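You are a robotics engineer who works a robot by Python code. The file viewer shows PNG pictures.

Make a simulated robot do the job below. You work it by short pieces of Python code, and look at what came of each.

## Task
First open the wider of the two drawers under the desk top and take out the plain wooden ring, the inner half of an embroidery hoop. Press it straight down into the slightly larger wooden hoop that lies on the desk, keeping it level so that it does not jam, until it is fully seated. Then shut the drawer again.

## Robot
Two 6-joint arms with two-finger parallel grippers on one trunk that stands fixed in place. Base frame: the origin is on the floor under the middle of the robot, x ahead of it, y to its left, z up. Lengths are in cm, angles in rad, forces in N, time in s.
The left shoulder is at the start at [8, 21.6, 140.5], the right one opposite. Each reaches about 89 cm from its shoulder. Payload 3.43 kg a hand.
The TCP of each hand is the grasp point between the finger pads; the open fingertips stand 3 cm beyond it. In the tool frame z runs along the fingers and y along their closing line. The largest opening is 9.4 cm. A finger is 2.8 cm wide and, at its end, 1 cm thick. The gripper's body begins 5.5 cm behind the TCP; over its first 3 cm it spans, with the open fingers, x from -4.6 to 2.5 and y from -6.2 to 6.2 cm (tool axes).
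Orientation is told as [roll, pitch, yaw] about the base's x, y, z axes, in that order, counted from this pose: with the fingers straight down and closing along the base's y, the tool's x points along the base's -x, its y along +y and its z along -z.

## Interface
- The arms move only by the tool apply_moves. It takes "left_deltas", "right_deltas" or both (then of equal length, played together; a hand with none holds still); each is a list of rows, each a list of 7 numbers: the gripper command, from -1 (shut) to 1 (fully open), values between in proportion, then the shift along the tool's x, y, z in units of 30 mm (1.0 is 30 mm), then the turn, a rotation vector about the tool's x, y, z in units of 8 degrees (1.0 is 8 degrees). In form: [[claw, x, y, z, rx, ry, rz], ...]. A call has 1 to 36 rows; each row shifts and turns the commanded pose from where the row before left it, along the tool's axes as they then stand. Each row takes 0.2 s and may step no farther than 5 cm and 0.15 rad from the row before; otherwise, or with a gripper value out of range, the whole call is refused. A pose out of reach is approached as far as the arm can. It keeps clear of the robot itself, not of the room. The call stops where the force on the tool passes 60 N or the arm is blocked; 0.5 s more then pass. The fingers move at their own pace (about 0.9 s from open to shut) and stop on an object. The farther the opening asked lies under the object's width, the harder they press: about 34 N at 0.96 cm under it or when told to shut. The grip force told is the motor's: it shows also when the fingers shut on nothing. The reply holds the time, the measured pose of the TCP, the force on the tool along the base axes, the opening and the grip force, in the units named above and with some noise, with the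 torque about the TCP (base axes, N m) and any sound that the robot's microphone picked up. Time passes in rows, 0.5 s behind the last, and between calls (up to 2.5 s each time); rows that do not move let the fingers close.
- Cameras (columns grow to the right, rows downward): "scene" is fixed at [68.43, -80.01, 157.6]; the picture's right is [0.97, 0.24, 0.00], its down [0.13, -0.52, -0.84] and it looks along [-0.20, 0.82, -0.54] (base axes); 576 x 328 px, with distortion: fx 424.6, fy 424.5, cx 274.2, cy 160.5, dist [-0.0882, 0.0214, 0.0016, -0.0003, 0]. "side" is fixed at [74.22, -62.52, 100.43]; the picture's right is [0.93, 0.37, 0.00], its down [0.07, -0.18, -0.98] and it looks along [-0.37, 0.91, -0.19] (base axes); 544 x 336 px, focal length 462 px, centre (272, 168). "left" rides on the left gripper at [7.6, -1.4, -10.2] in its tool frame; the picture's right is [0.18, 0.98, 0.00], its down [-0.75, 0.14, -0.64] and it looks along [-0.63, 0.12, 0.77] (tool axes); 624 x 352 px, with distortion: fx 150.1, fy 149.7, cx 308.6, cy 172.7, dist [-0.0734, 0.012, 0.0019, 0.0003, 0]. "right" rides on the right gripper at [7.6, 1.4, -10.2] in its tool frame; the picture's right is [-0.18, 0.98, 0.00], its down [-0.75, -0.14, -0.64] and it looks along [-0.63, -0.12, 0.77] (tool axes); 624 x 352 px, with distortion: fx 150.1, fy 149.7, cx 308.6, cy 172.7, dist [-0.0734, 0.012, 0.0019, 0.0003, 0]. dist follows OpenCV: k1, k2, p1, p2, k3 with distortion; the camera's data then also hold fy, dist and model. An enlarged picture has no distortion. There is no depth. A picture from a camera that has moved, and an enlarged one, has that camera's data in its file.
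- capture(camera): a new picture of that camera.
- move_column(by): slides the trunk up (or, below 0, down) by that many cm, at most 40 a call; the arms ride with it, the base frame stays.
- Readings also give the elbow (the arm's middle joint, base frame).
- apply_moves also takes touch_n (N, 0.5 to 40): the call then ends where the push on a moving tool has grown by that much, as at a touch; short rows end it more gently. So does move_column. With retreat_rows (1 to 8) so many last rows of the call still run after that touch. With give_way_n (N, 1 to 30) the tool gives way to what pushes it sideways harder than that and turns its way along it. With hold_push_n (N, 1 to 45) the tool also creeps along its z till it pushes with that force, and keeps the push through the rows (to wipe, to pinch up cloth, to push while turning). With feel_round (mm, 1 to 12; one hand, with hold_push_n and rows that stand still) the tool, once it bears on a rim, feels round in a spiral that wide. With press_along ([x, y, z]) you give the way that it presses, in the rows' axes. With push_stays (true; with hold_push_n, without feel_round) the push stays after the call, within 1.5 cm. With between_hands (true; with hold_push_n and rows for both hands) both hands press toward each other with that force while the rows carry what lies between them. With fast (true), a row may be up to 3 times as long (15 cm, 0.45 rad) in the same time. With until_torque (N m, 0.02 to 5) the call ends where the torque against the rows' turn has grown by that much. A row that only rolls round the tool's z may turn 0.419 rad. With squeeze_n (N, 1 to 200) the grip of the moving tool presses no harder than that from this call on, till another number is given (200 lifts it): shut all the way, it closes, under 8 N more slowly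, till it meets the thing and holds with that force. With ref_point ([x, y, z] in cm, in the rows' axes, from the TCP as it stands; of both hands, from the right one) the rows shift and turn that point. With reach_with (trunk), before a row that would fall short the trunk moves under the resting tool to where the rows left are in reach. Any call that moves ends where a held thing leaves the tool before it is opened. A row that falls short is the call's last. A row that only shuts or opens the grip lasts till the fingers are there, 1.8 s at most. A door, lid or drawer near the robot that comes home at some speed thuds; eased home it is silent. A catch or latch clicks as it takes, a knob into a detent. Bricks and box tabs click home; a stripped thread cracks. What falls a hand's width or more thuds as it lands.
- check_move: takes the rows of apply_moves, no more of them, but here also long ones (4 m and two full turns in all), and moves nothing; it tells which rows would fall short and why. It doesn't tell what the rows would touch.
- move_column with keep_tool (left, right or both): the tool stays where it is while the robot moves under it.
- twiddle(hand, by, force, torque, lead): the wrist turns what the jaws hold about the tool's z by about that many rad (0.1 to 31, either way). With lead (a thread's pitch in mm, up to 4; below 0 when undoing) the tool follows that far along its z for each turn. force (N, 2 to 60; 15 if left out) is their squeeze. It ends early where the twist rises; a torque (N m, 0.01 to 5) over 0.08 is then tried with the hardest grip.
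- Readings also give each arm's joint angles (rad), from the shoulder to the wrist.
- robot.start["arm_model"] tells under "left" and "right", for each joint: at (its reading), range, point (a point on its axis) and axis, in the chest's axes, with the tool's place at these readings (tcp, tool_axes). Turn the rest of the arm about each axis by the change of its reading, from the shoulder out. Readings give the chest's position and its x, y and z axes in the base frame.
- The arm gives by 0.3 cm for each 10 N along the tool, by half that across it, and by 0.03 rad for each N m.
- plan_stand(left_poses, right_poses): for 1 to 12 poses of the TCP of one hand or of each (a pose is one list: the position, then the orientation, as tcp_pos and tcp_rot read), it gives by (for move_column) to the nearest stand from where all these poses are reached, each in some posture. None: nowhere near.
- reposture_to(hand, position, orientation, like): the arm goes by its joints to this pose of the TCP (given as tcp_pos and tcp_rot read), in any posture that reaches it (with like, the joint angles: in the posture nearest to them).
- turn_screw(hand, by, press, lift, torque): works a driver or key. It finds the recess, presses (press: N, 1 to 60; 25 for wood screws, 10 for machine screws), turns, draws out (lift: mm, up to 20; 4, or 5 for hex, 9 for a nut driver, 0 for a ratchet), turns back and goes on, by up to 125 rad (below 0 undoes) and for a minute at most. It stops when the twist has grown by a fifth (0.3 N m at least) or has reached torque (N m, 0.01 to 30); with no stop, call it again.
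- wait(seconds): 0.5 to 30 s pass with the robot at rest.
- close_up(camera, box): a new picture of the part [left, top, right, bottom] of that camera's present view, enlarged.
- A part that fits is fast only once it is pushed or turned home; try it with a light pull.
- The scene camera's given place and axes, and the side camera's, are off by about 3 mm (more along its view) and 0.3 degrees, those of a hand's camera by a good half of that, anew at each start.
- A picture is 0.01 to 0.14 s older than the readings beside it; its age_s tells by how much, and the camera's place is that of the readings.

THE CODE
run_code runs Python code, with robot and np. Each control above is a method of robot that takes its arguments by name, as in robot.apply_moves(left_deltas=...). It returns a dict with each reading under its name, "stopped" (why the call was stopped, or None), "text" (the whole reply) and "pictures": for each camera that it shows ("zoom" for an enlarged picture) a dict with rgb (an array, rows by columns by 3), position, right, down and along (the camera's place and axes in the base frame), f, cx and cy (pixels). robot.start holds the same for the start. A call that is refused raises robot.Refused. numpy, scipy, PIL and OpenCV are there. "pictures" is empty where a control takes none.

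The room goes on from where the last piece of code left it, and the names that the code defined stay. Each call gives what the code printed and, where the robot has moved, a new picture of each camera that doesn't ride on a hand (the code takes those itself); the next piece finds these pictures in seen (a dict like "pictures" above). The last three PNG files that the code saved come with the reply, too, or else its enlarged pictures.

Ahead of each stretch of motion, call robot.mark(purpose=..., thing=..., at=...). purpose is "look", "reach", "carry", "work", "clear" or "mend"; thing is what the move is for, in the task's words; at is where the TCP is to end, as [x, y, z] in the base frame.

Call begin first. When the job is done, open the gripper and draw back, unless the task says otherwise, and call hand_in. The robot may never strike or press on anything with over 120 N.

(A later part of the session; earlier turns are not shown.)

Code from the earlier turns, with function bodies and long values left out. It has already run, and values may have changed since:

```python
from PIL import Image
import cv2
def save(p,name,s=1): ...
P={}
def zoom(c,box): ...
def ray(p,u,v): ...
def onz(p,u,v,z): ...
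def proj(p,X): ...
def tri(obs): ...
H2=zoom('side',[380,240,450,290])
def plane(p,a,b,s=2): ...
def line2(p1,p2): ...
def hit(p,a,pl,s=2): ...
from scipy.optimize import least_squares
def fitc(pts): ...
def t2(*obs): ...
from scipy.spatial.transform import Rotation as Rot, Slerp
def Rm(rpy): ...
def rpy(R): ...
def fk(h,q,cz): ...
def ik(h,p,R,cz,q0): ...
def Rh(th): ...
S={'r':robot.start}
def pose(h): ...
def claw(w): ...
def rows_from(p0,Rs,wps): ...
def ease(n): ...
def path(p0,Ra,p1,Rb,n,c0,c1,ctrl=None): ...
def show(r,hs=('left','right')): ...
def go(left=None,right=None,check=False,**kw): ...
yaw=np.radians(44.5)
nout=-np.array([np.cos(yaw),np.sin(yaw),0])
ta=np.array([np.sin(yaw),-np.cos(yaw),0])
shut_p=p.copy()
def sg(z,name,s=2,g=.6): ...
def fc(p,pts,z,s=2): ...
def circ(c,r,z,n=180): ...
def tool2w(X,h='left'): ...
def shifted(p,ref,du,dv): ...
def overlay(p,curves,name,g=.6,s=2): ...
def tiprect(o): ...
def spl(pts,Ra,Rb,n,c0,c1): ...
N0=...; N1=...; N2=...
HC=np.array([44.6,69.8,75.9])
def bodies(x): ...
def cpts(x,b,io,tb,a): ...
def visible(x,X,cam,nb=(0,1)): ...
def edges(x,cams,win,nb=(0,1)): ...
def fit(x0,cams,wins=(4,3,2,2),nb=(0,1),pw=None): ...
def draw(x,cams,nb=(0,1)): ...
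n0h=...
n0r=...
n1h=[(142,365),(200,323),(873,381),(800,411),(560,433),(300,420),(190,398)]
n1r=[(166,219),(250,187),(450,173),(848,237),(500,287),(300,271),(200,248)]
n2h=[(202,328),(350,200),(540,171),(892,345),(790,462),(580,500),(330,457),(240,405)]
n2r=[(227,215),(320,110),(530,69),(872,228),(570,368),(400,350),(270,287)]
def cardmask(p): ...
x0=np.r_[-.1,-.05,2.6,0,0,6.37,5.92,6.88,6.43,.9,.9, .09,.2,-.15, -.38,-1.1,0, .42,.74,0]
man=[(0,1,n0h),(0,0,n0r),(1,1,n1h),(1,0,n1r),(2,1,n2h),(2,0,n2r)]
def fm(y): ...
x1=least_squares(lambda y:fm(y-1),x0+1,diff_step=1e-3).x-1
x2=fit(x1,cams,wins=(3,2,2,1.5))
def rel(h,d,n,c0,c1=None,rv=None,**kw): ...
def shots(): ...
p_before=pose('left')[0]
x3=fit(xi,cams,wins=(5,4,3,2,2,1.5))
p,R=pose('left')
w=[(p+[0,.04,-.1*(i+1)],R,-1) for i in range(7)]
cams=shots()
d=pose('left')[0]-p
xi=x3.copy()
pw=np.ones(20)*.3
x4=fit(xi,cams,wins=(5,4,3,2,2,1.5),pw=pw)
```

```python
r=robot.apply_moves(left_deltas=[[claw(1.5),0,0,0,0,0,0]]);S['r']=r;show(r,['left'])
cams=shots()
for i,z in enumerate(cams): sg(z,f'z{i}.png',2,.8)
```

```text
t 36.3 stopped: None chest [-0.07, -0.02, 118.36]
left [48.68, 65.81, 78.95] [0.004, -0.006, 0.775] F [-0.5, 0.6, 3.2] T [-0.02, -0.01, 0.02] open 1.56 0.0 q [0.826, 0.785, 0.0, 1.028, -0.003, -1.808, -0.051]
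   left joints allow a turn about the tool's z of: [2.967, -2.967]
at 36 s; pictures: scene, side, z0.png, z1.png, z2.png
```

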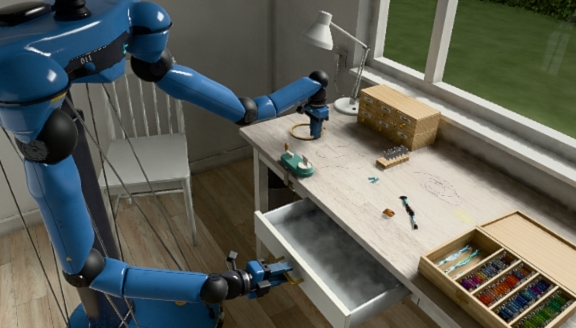

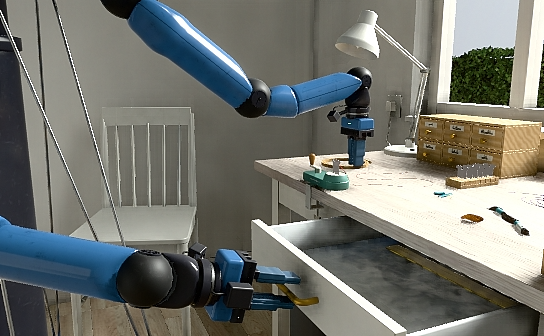

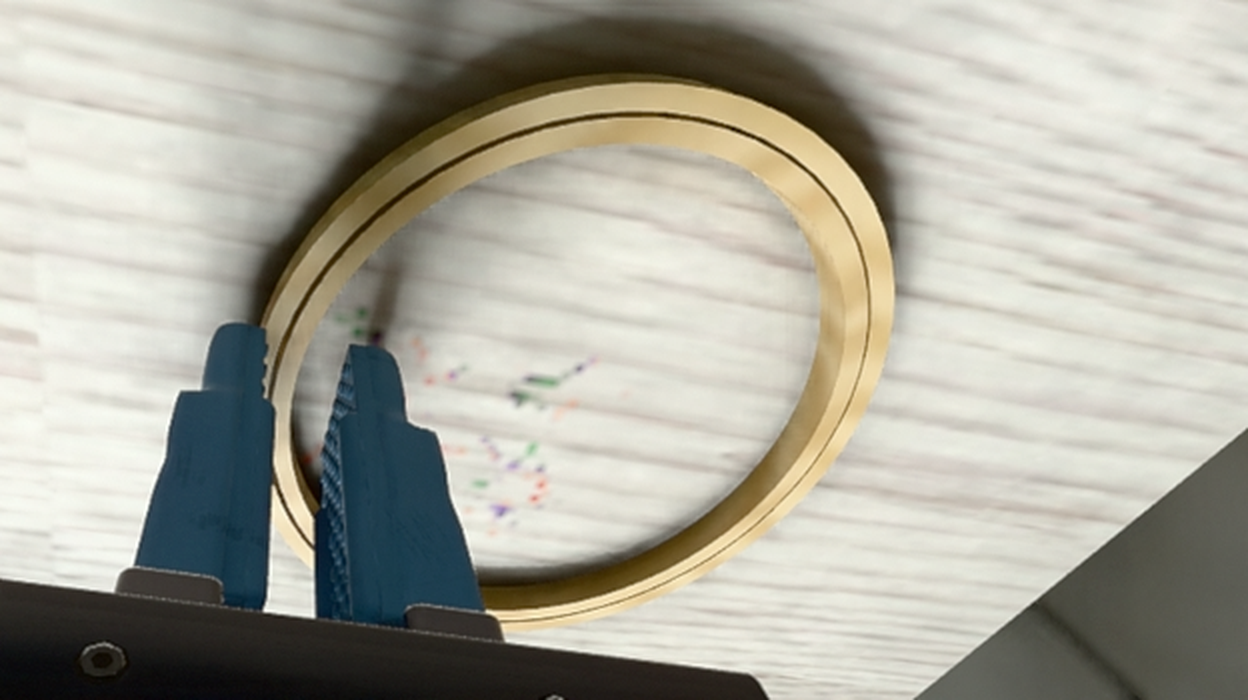

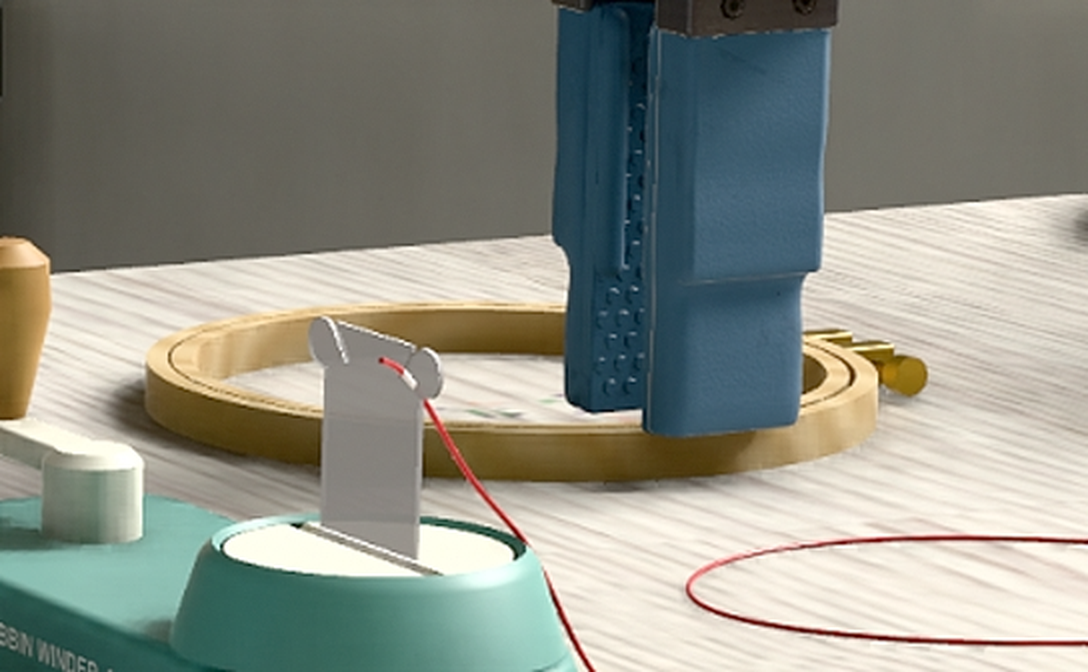

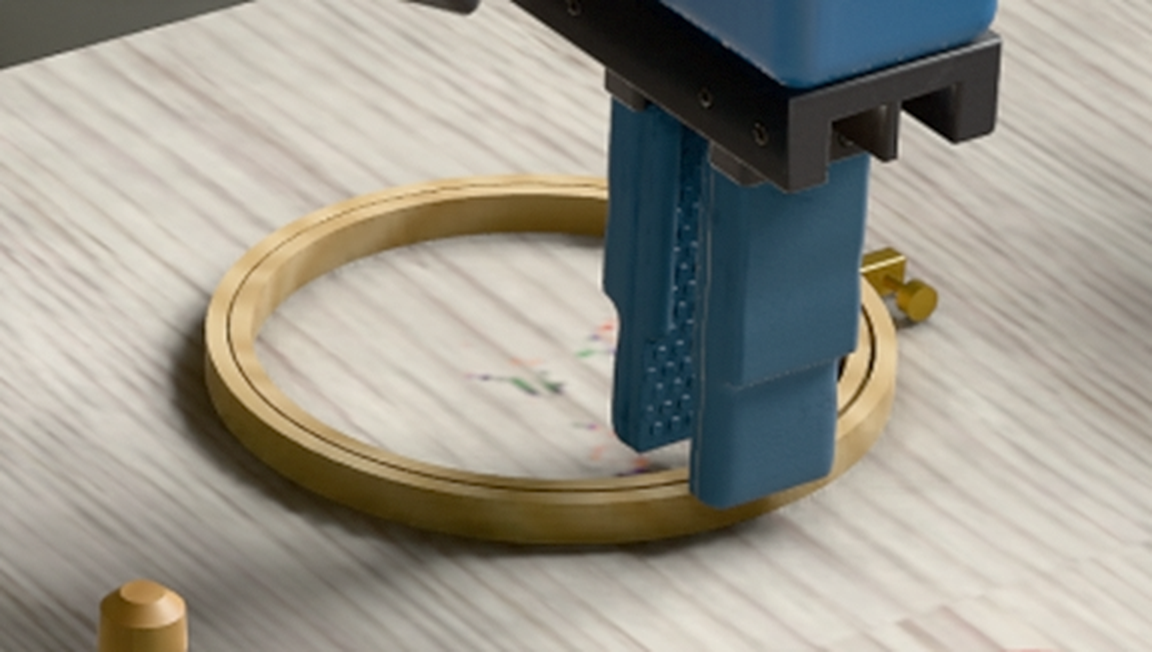

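```python
xi=x4.copy();xi[:5]=0
for k in range(3): xi[11+3*k:14+3*k]+=[.11,-.11,0]
x5=fit(xi,cams,wins=(4,3,2,2,1.5),pw=pw);print(x5);draw(x5,cams)
p,R=pose('left')
cen=HC+x5[11:14]+x5[:3];print('ring centre in tool frame',R.T@(cen-p), 'before',R.T@(HC+x4[11:14]+x4[:3]-p))
```

```text
n 1087 med 0.22281415193750398
[-0.037  0.02   0.     0.002 -0.     6.359  5.945  6.863  6.444  0.9
  0.899  0.301  0.084 -0.295 -0.452 -0.095 -0.177  0.576  0.227  0.251]
ring centre in tool frame [-0.118  5.581  3.367] before [-0.173  5.795  2.839]
at 36 s; pictures: z0.png, z1.png, z2.png
```

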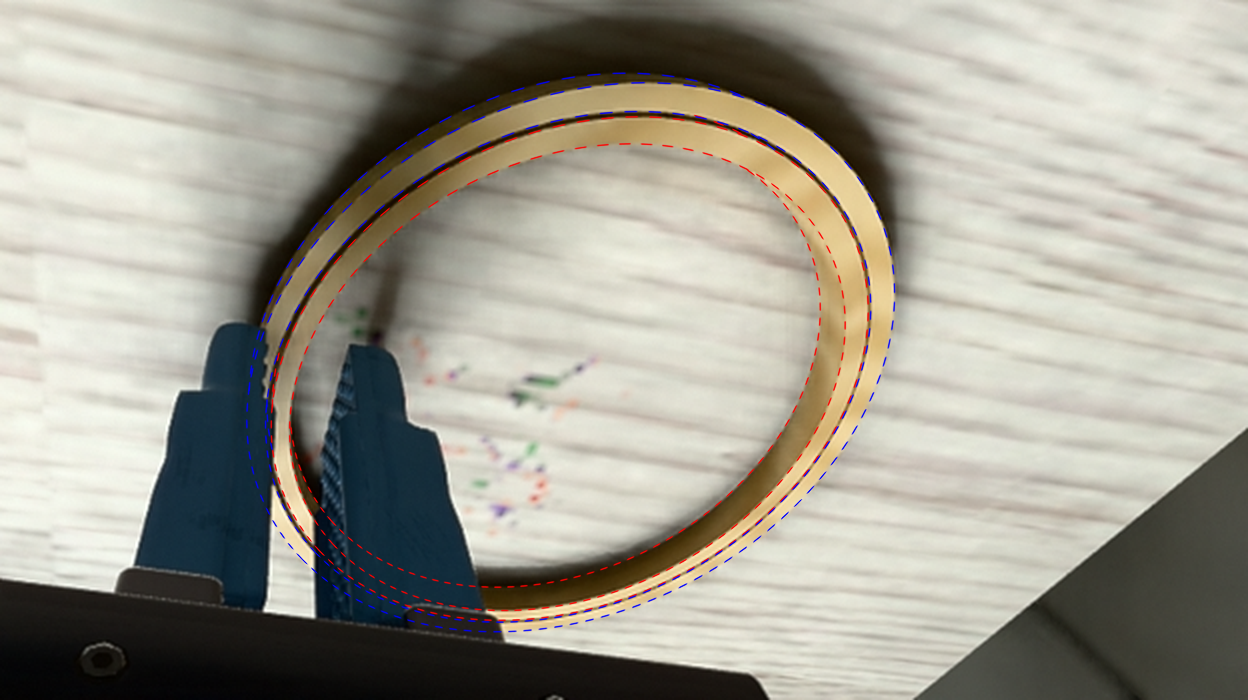

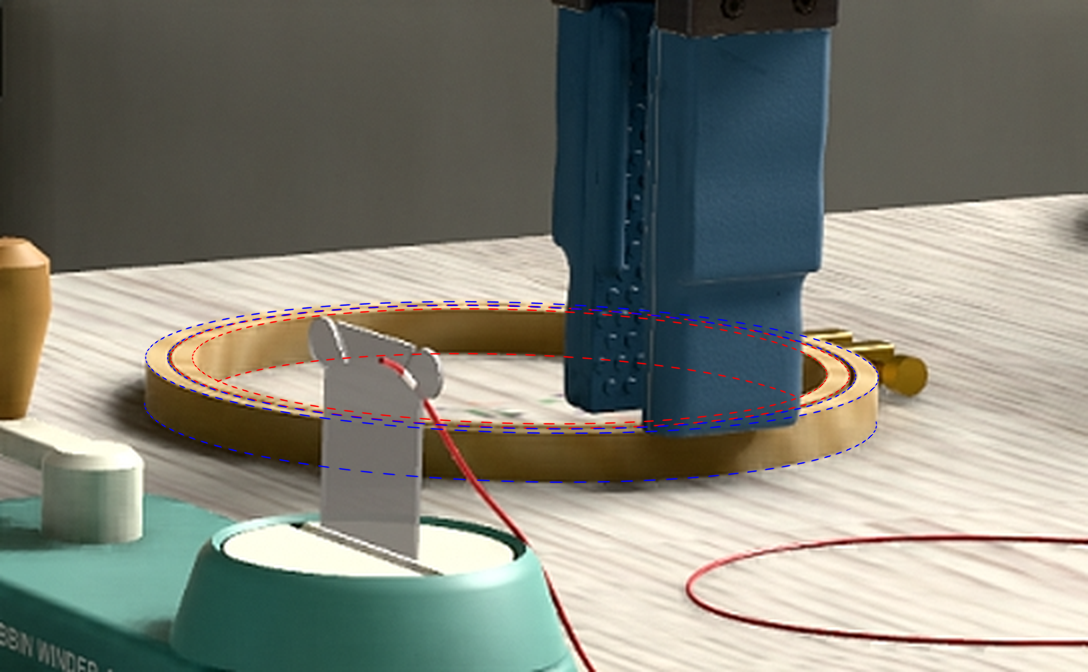

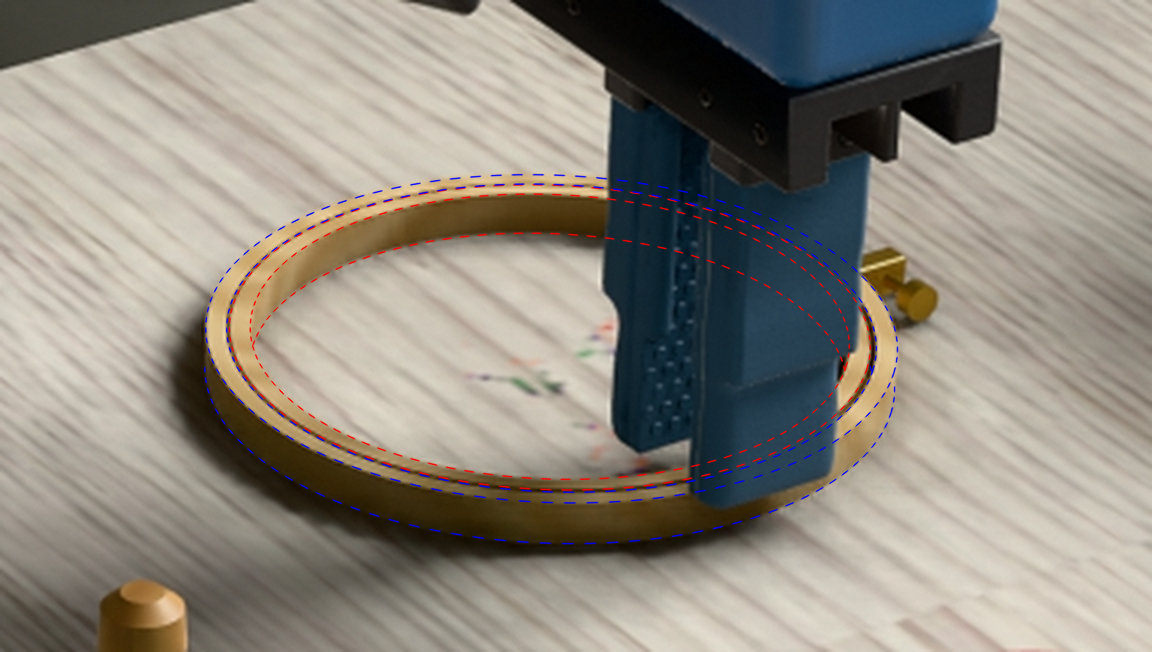

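```python
p,R=pose('left')
pp=p-ta*5.86+nout*2.7
robot.mark(purpose='work',thing='plain wooden ring, pressed home in the hoop',at=[float(x) for x in pp])
w=path(p,R,pp+[0,0,.6],R,9,claw(1.5),1,ctrl=[p+[0,0,2.6],pp+[0,0,2.2]])
w=[(a,b,claw(1.5) if i<1 else min(1,claw(1.5+i*2.0))) for i,(a,b,c) in enumerate(w)]
r=go(w)
sg(zoom('left',[215,90,405,215]),'z0.png',2,.8)
if r['stopped'] is None and r['left_opening']>9.2:
    p,R=pose('left')
    r=go([(p+[0,0,-.15*(i+1)],R,1) for i in range(8)],touch_n=10)
    sg(zoom('left',[215,90,405,215]),'z0.png',2,.8);cams=shots();sg(cams[1],'z1.png',2,.8);sg(cams[2],'z2.png',2,.8)
```

```text
t 38.4 stopped: None chest [-0.04, -0.0, 118.36]
left [42.67, 67.98, 79.36] [0.01, 0.002, 0.775] F [-0.6, -0.5, 0.0] T [-0.01, 0.0, -0.02] open 9.36 0.0 q [0.925, 0.717, 0.0, 1.173, -0.009, -1.89, -0.154]
right [50.09, 0.43, 68.0] [1.308, 0.001, -0.793] F [0.4, 0.7, 0.2] T [-0.03, 0.02, -0.01] open 2.99 0.0 q [-0.281, -0.148, 0.0, 1.562, 1.307, -0.497, 0.159]
   left joints allow a turn about the tool's z of: [2.793, -3.142]
t 40.7 stopped: stopped in row 8 (left hand): the force on the tool changed by as much as was asked; the commanded pose now lies on the row's line, as far along as the tool got chest [-0.09, -0.02, 118.35]
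left [42.77, 68.06, 78.85] [0.001, -0.003, 0.773] F [0.3, 1.2, 2.7] T [-0.03, -0.01, 0.01] open 9.35 0.0 q [0.929, 0.717, 0.0, 1.157, 0.0, -1.871, -0.155]
right [50.07, 0.43, 68.02] [1.31, 0.001, -0.793] F [0.0, 0.0, 0.2] T [-0.01, -0.02, -0.05] open 2.99 0.0 q [-0.281, -0.148, 0.0, 1.562, 1.307, -0.497, 0.159]
   left joints allow a turn about the tool's z of: [2.793, -3.142]
   stopped in row 8 (left hand): the force on the tool changed by as much as was asked; the commanded pose now lies on the row's line, as far along as the tool got
at 41 s; pictures: scene, side, z0.png, z1.png, z2.png
```

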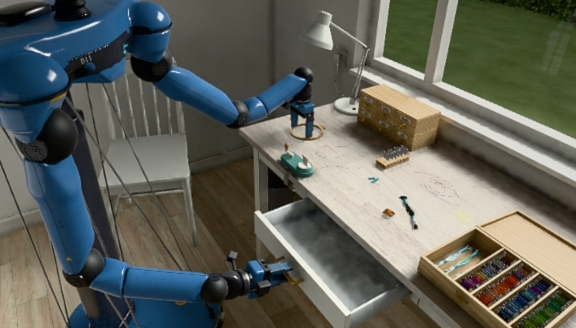

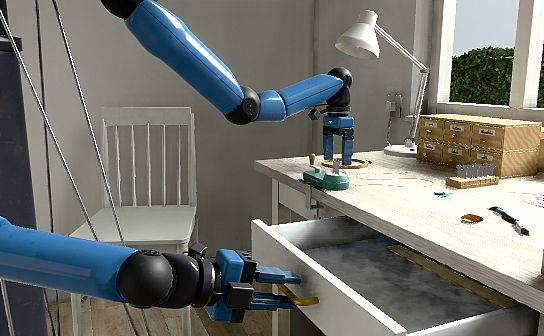

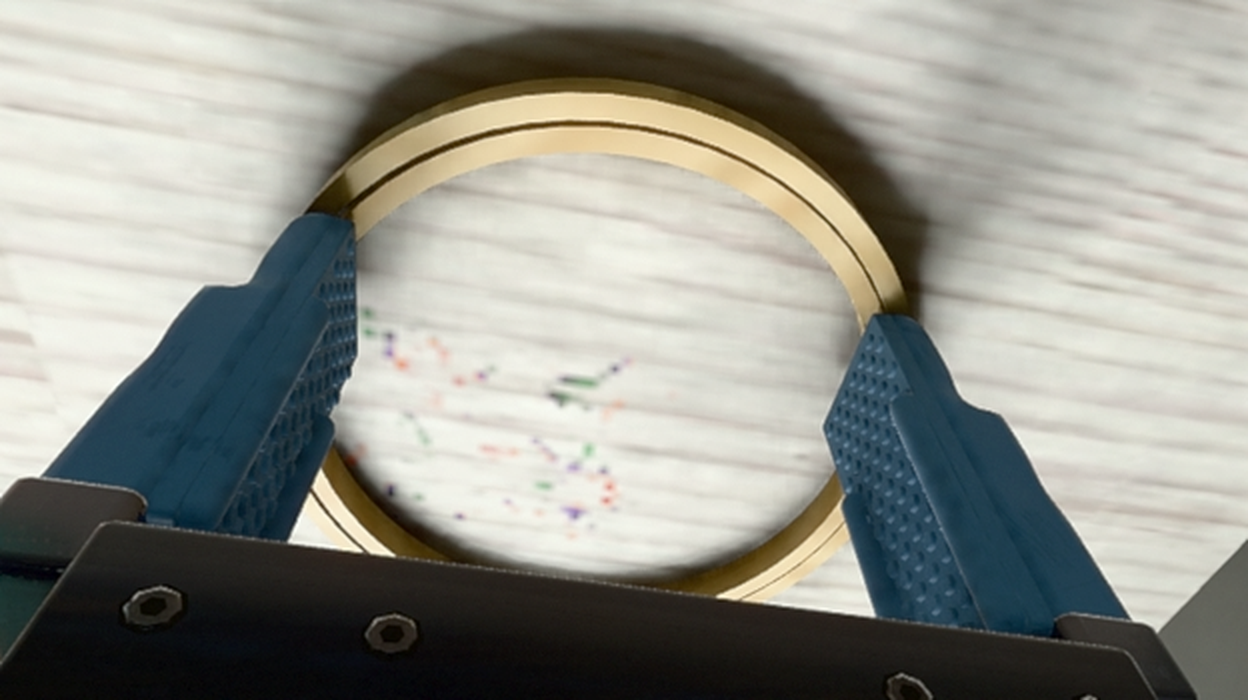

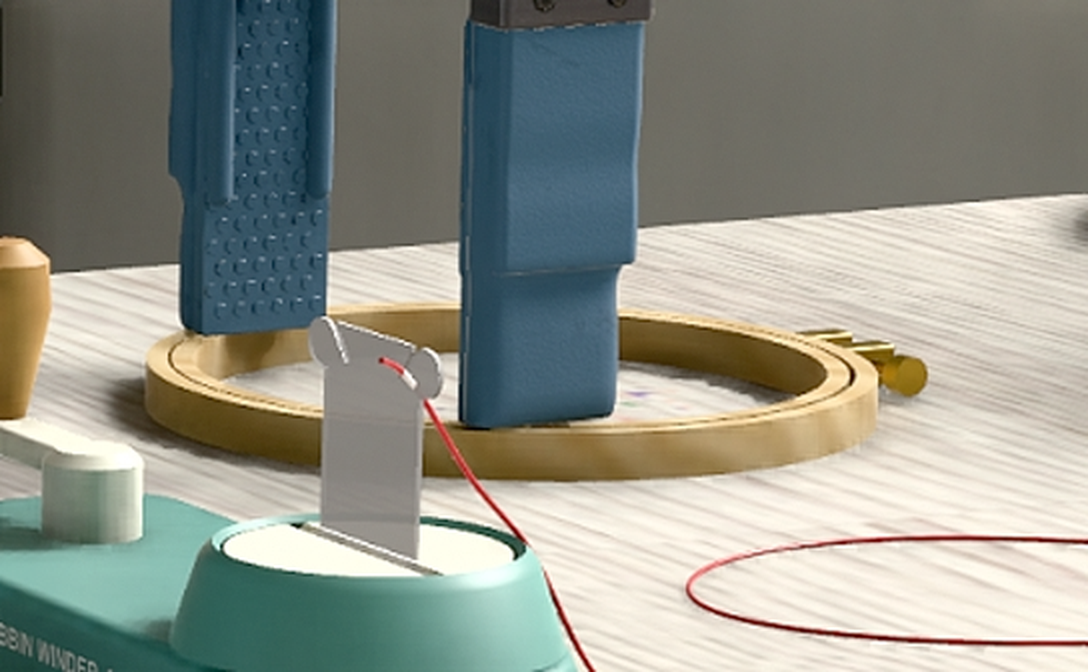

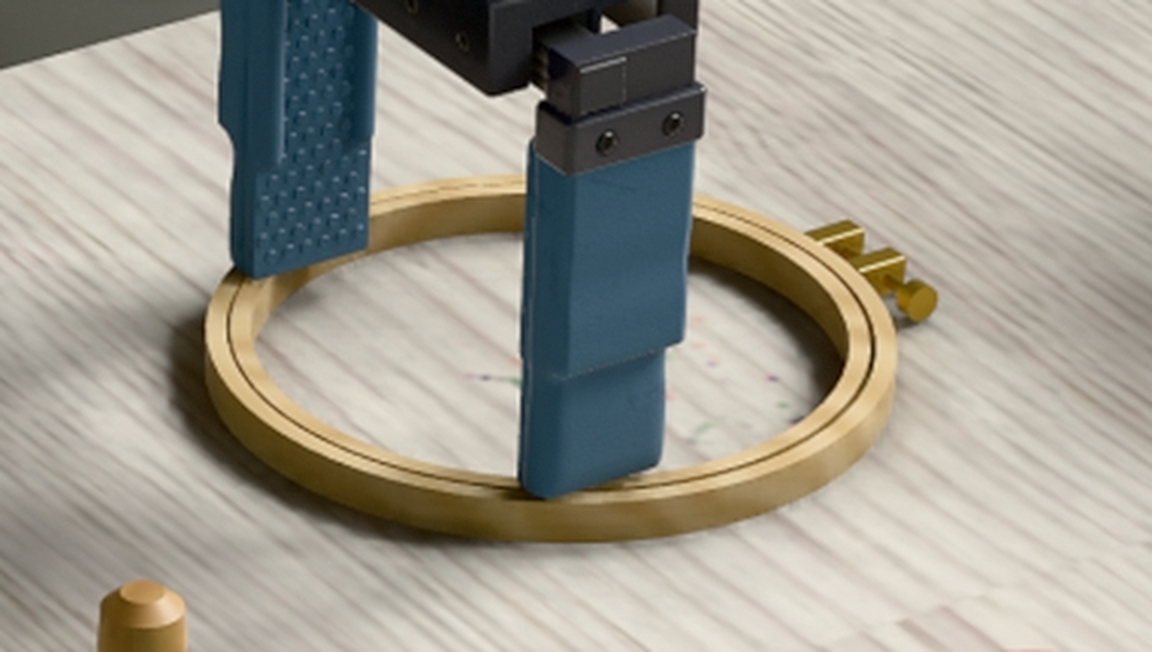

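```python
p,R=pose('left');tgt=np.array([42.3,65.5,90]);Rt=Rm([0,-np.radians(25),yaw])
w=path(p,R,tgt,Rt,9,1,1,ctrl=[p+[0,0,9]])
rv=Rot.from_matrix(R.T@Rt).as_rotvec()
w=[(a,R@Rot.from_rotvec(rv*s**1.5).as_matrix(),c) for (a,b,c),s in zip(w,ease(9))]
q=S['r']['left_joint angles'];ms=[]
for x in w:
    q,e,m=ik('left',x[0],x[1],118.36,q);ms.append(m)
print(ms,fk('left',q,118.36)[2][3])
if min(ms)>.02:
    robot.mark(purpose='clear',thing='plain wooden ring',at=[float(x) for x in tgt])
    r=go(w)
pr,Rr=pose('right');din=np.array([np.cos(np.radians(45)),np.sin(np.radians(45)),0])
q=S['r']['right_joint angles']
for d in (0,8,16,20,23,24.5,25.5):
    q,e,m=ik('right',pr+din*d,Rr,118.36,q);print(d,q,e,m)
go(right=path(pr,Rr,pr+din*25.5,Rr,20,claw(3),claw(3)),check=True)
sg(zoom('scene',[284,119,330,144]),'z0.png',2,1);sg(zoom('side',[315,148,378,178]),'z1.png',2,1);sg(zoom('side',[245,255,335,320]),'z2.png',2,.8)
```

```text
[0.12, 0.08, 0.05, 0.03, 0.02, 0.03, 0.06, 0.08, 0.1] [20.963 39.025 89.181]
0 [-0.282 -0.147  0.     1.558  1.316 -0.495  0.151] 0.0 1.01
8 [-0.388  0.055  0.     1.343  1.303 -0.391  0.184] 0.0 1.21
16 [-0.459  0.292  0.     1.029  1.495 -0.309 -0.005] 0.0 0.99
20 [-0.486  0.442 -0.     0.794  1.783 -0.289 -0.297] 0.0 0.76
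23 [-0.504  0.607  0.     0.504  2.178 -0.325 -0.704] 0.0 0.47
24.5 [-0.513  0.756  0.     0.218  2.455 -0.405 -0.996] 0.21 0.18
25.5 [-0.52   0.768  0.     0.218  2.447 -0.378 -0.983] 0.61 0.18
right hand would fall short: row 19, 20 (row 19: the arm is stretched; short by 1.0 cm and 0.0 rad; the last pose is in reach with the trunk moved by -10.0 cm; with reach_with the robot looks for a place from which the rows are in reach)
at 41 s; pictures: scene, side, z0.png, z1.png, z2.png
```

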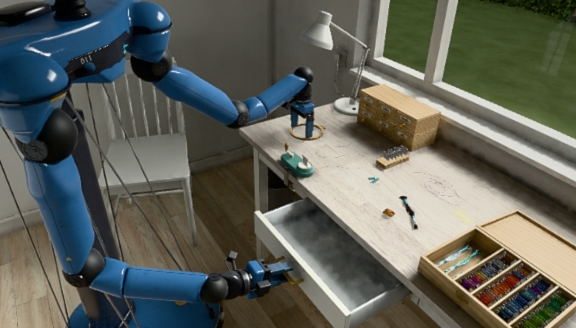

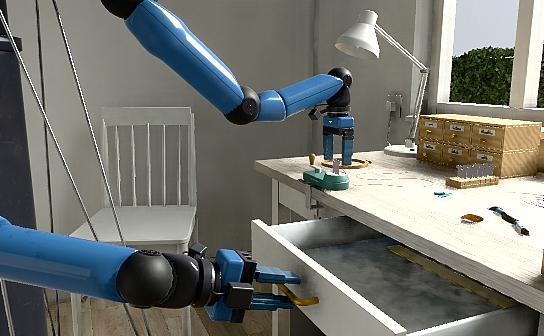

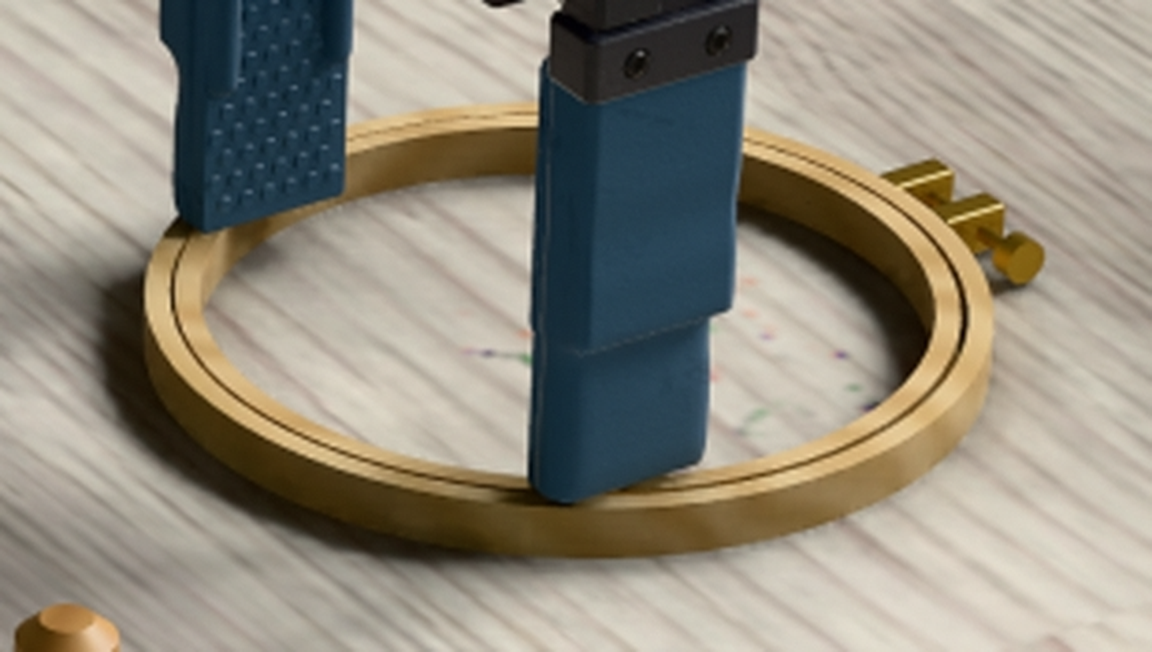

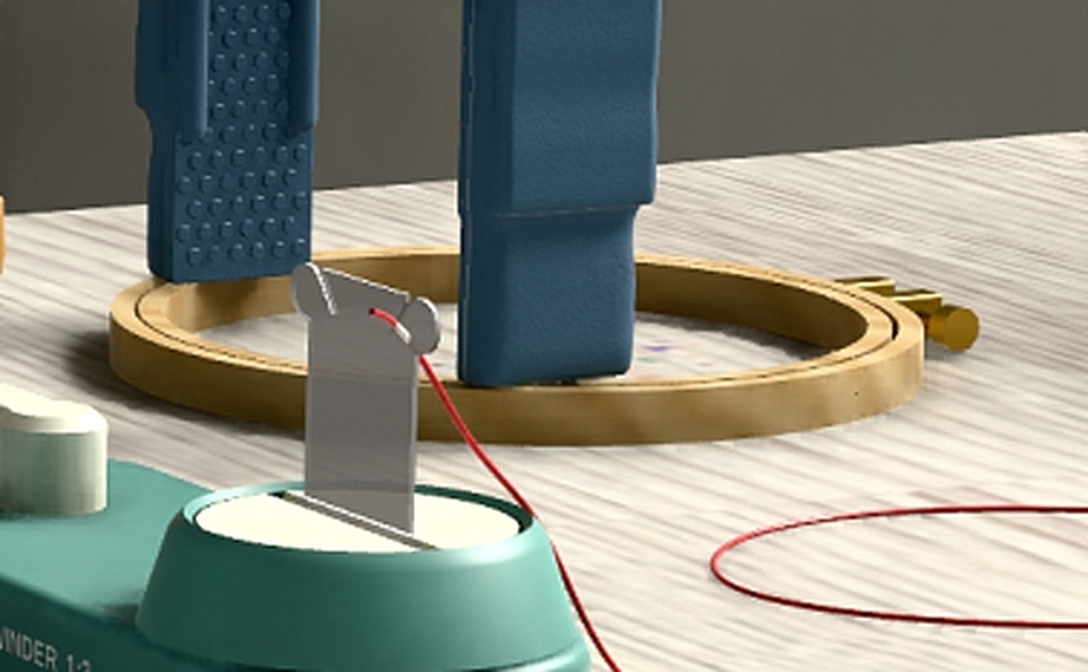

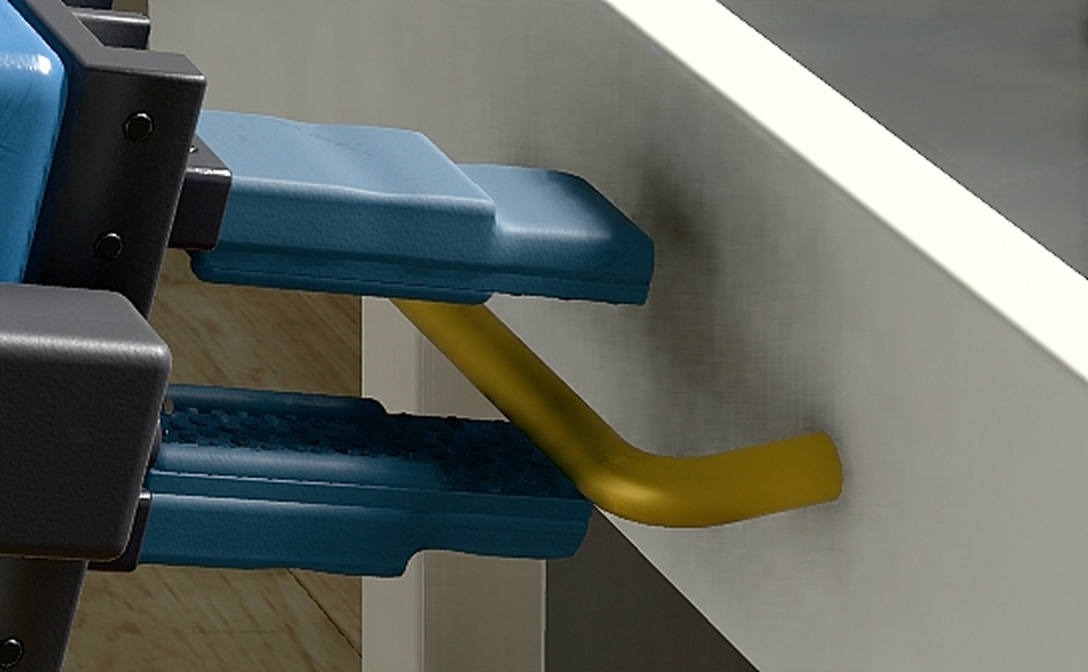

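```python
p,R=pose('left');tgt=np.array([43,66.5,93]);Rt=Rm([0,-np.radians(35),yaw])
w=path(p,R,tgt,Rt,10,1,1,ctrl=[p+[0,0,9]])
q=S['r']['left_joint angles'];ms=[]
for x in w:
    q,e,m=ik('left',x[0],x[1],118.36,q);ms.append(m)
print(ms,fk('left',q,118.36)[2][3:6])
print(ik('right',pr+din*25.5,Rr,112.4,S['r']['right_joint angles']))
if min(ms)>.02:
    robot.mark(purpose='clear',thing='plain wooden ring',at=[float(x) for x in tgt])
    r=go(w)
    if r['stopped'] is None:
        robot.mark(purpose='reach',thing='the wider drawer',at=[float(x) for x in pr])
        r=robot.move_column(by=-6,keep_tool='right');S['r']=r;show(r)
sg(zoom('scene',[284,119,330,144]),'z0.png',2,1);sg(zoom('side',[315,148,378,178]),'z1.png',2,1)
```

```text
[0.13, 0.12, 0.11, 0.11, 0.11, 0.13, 0.15, 0.17, 0.2, 0.21] [array([20.454, 38.742, 88.793]), array([26.078, 46.487, 93.82 ]), array([ 34.61 ,  58.257, 109.79 ])]
(array([-0.517,  0.574,  0.   ,  0.771,  1.402, -0.256,  0.107]), 0.0, 0.74)
t 42.9 stopped: None chest [-0.05, -0.01, 118.36]
left [43.06, 66.44, 93.07] [0.006, -0.61, 0.777] F [0.2, -0.5, -0.4] T [0.03, -0.03, 0.0] open 9.36 0.1 q [0.939, 0.522, 0.0, 1.885, 0.087, -1.803, -0.112]
right [50.09, 0.43, 68.0] [1.308, 0.001, -0.793] F [0.7, -0.1, 0.0] T [0.01, 0.02, 0.01] open 2.99 0.1 q [-0.281, -0.148, 0.0, 1.562, 1.307, -0.497, 0.159]
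   left joints allow a turn about the tool's z of: [2.793, -2.967]
t 44.5 stopped: None chest [-0.11, 0.03, 112.35]
left [42.95, 66.41, 86.95] [0.006, -0.61, 0.777] F [-1.1, -0.1, 0.3] T [0.0, -0.01, 0.02] open 9.36 0.1 q [0.941, 0.522, 0.0, 1.887, 0.089, -1.805, -0.113]
right [50.06, 0.42, 68.02] [1.308, 0.001, -0.793] F [1.0, 0.0, -0.8] T [-0.01, 0.01, 0.01] open 2.99 0.0 q [-0.281, -0.178, 0.0, 1.782, 1.012, -0.574, 0.503]
at 44 s; pictures: scene, side, z0.png, z1.png
```

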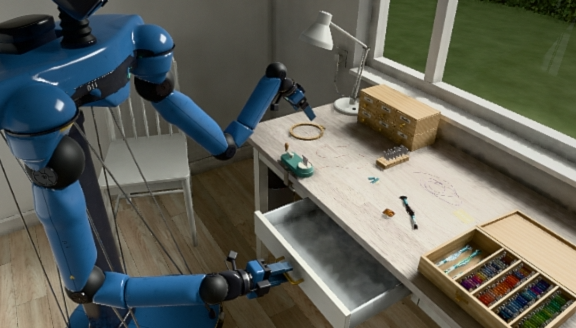

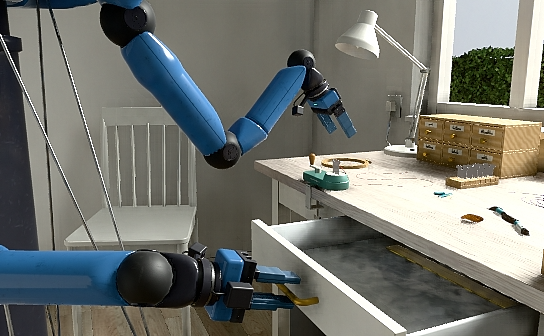

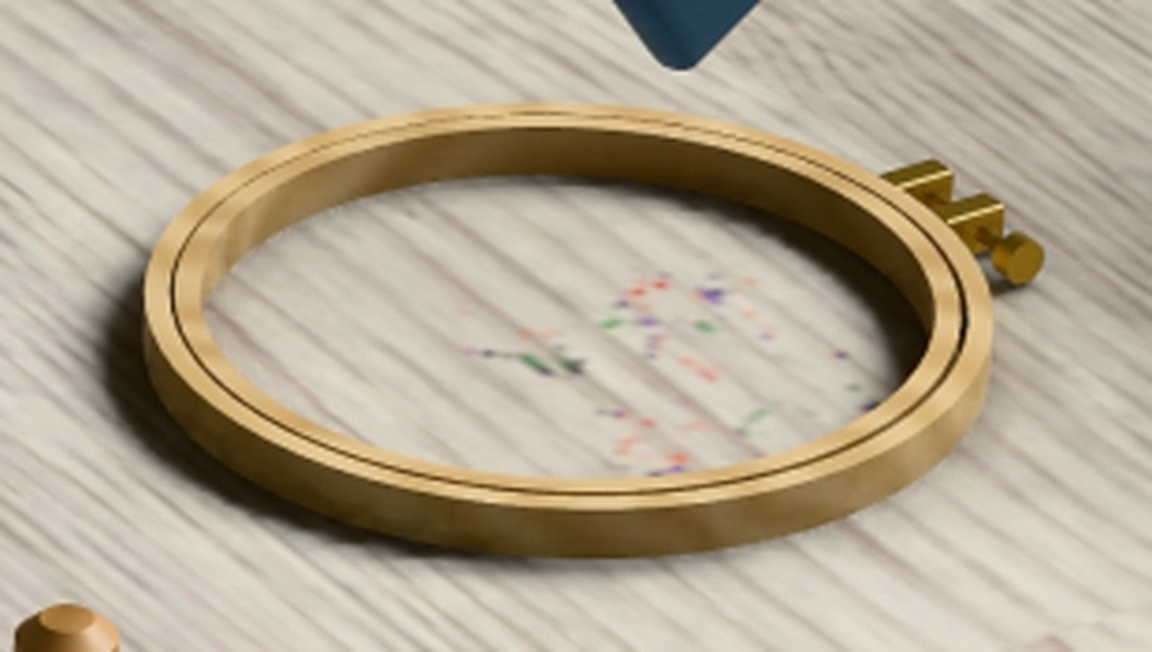

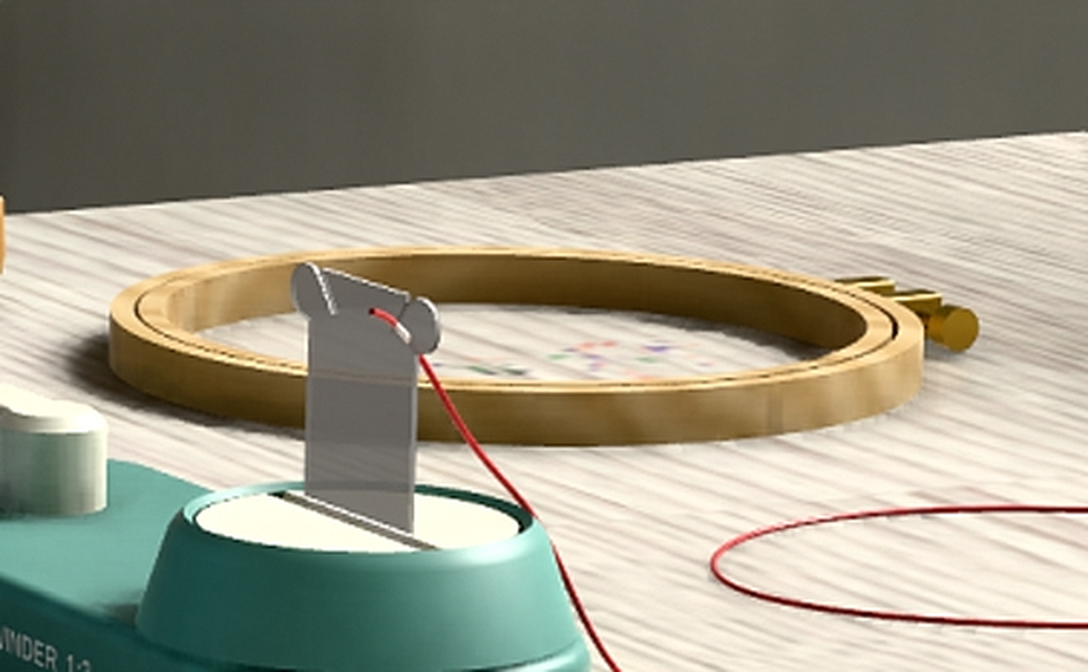

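```python
pr,Rr=pose('right')
robot.mark(purpose='work',thing='the wider drawer',at=[float(x) for x in pr+din*24.5])
r=go(right=spl([pr,pr+din*22],Rr,Rr,22,claw(3),claw(3)))
if r['stopped'] is None and np.linalg.norm(r['right_ft_force'])<12:
    p,R=pose('right')
    r=go(right=[(p+din*.25*(i+1),R,claw(3)) for i in range(16)],touch_n=10)
print((pose('right')[0]-shut_p)@din)
sg(zoom('right',[220,60,420,220]),'z0.png',2,.8);E1=zoom('side',[330,200,544,336]);sg(E1,'z1.png',2,1);sg(zoom('side',[340,215,470,310]),'z2.png',2,1)
```

```text
t 49.1 stopped: None chest [-0.15, 0.03, 112.35]
left [42.96, 66.37, 86.91] [0.005, -0.608, 0.779] F [0.0, 0.4, 0.3] T [-0.01, 0.0, -0.03] open 9.36 0.0 q [0.939, 0.522, 0.0, 1.887, 0.089, -1.803, -0.112]
right [65.6, 15.87, 68.09] [1.309, 0.001, -0.791] F [-2.9, -0.5, 1.0] T [0.05, -0.05, 0.06] open 2.99 0.3 q [-0.496, 0.428, 0.0, 1.019, 1.091, -0.309, 0.428]
   right joints allow a turn about the tool's z of: [2.618, -3.491]
t 52.3 stopped: stopped in row 13 (right hand): the force on the tool changed by as much as was asked; the commanded pose now lies on the row's line, as far along as the tool got chest [-0.14, 0.01, 112.35]
left [42.95, 66.39, 86.92] [0.005, -0.608, 0.779] F [0.1, 0.3, -0.1] T [0.01, -0.03, -0.01] open 9.36 0.1 q [0.939, 0.522, 0.0, 1.885, 0.089, -1.803, -0.112]
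right [67.58, 17.94, 68.07] [1.31, 0.001, -0.791] F [-2.3, -1.1, 0.3] T [0.01, -0.04, 0.05] open 2.97 0.0 q [-0.511, 0.538, 0.0, 0.84, 1.292, -0.269, 0.22]
   right joints allow a turn about the tool's z of: [2.793, -3.142]
   heard: thud
   stopped in row 13 (right hand): the force on the tool changed by as much as was asked; the commanded pose now lies on the row's line, as far along as the tool got
0.8485281374238616
at 52 s; pictures: scene, side, z0.png, z1.png, z2.png
```

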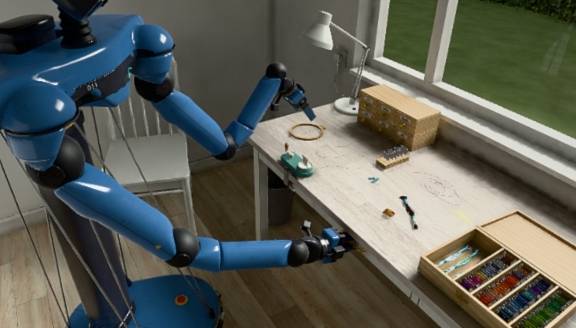

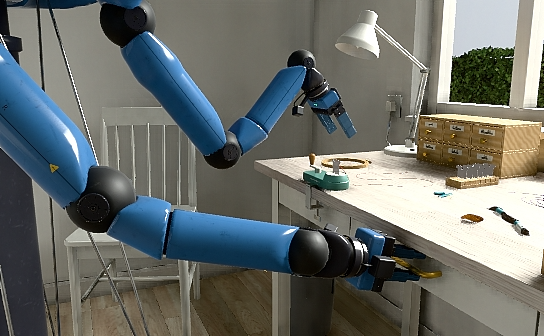

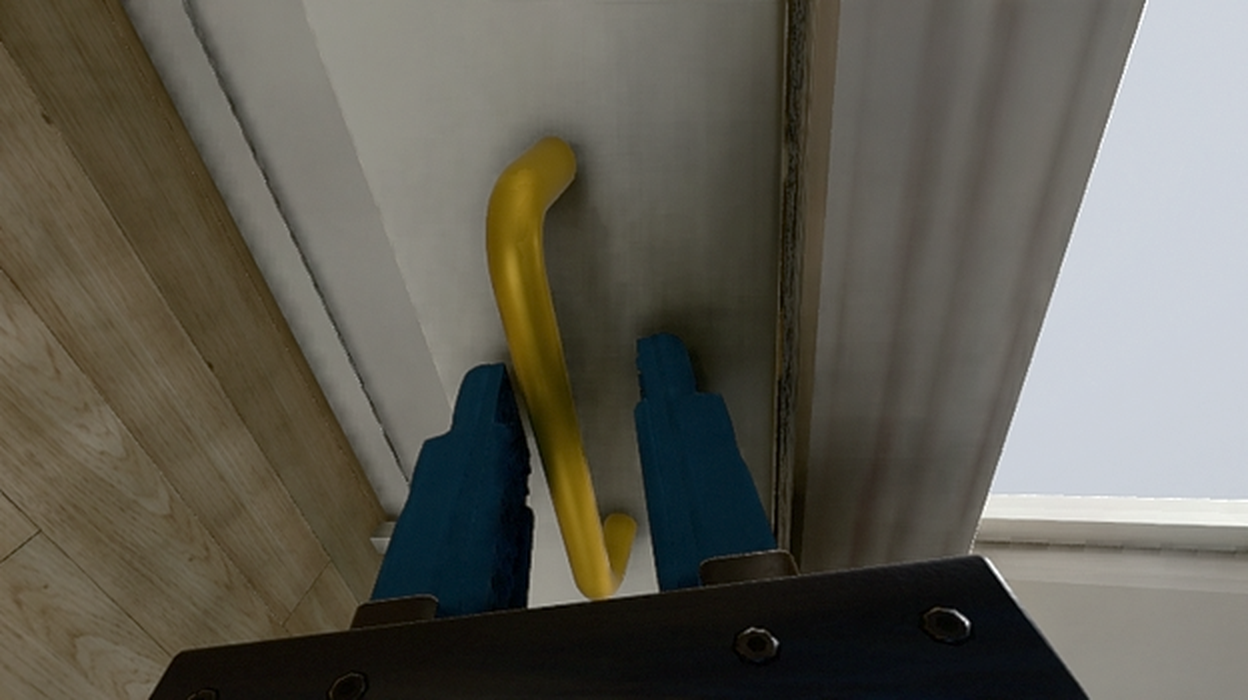

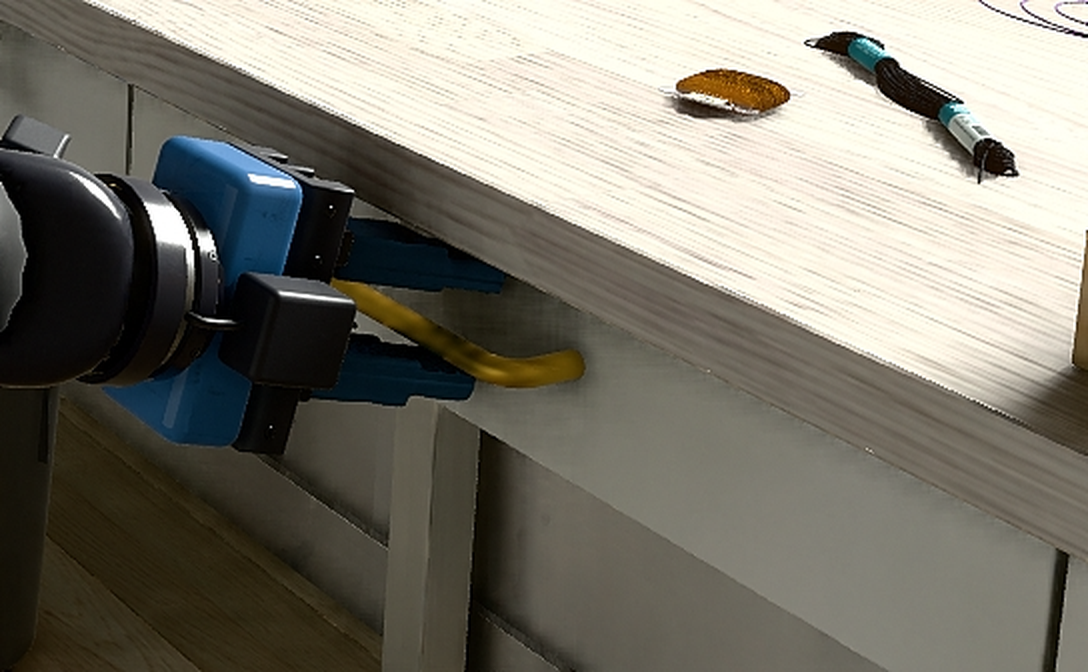

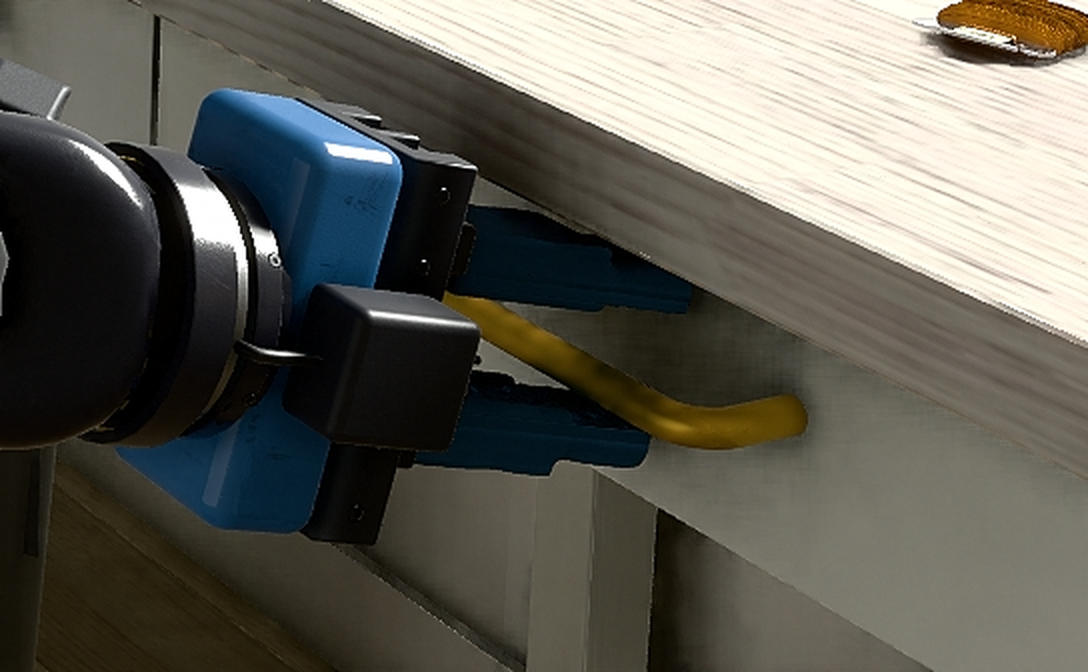

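```python
p,R=pose('right');tgt=p-din*16+[0,0,1.5]
robot.mark(purpose='clear',thing='the wider drawer',at=[float(x) for x in tgt])
w=path(p,R,tgt,R,10,0,0)
w=[(a,b,claw(3+6.4*np.clip((np.linalg.norm(a-p)-7)/6,0,1))) for a,b,c in w]
r=go(right=w)
E2=zoom('side',[380,240,450,290]);sg(E2,'z0.png',2,1)
sg(zoom('scene',[284,119,330,144]),'z1.png',2,1)
now=list(robot.capture(camera='scene')['pictures'].values())[0]
Image.fromarray(np.hstack([P['scene']['rgb'][:,220:],now['rgb'][:,220:]]).astype(np.uint8)).resize((1424,656),Image.LANCZOS).save('z2.png')
def cen(z):
    a=z['rgb'].astype(float);m=(a[...,0]-a[...,2])>45;return np.argwhere(m).mean(0)
print('handle px before/after',cen(H2),cen(E2))
```

```text
t 54.8 stopped: None chest [-0.1, 0.03, 112.35]
left [42.93, 66.37, 86.99] [0.004, -0.608, 0.78] F [0.5, 0.5, -0.3] T [0.01, -0.02, -0.01] open 9.36 0.0 q [0.939, 0.522, 0.0, 1.887, 0.089, -1.803, -0.112]
right [56.32, 6.68, 69.6] [1.306, 0.0, -0.797] F [-0.3, 0.9, 0.0] T [0.01, -0.02, -0.04] open 9.4 0.1 q [-0.398, 0.04, 0.0, 1.606, 0.824, -0.504, 0.71]
   right joints allow a turn about the tool's z of: [2.269, -3.665]
handle px before/after [179.036 259.49 ] [179.031 259.378]
at 55 s; pictures: scene, side, z0.png, z1.png, z2.png
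```

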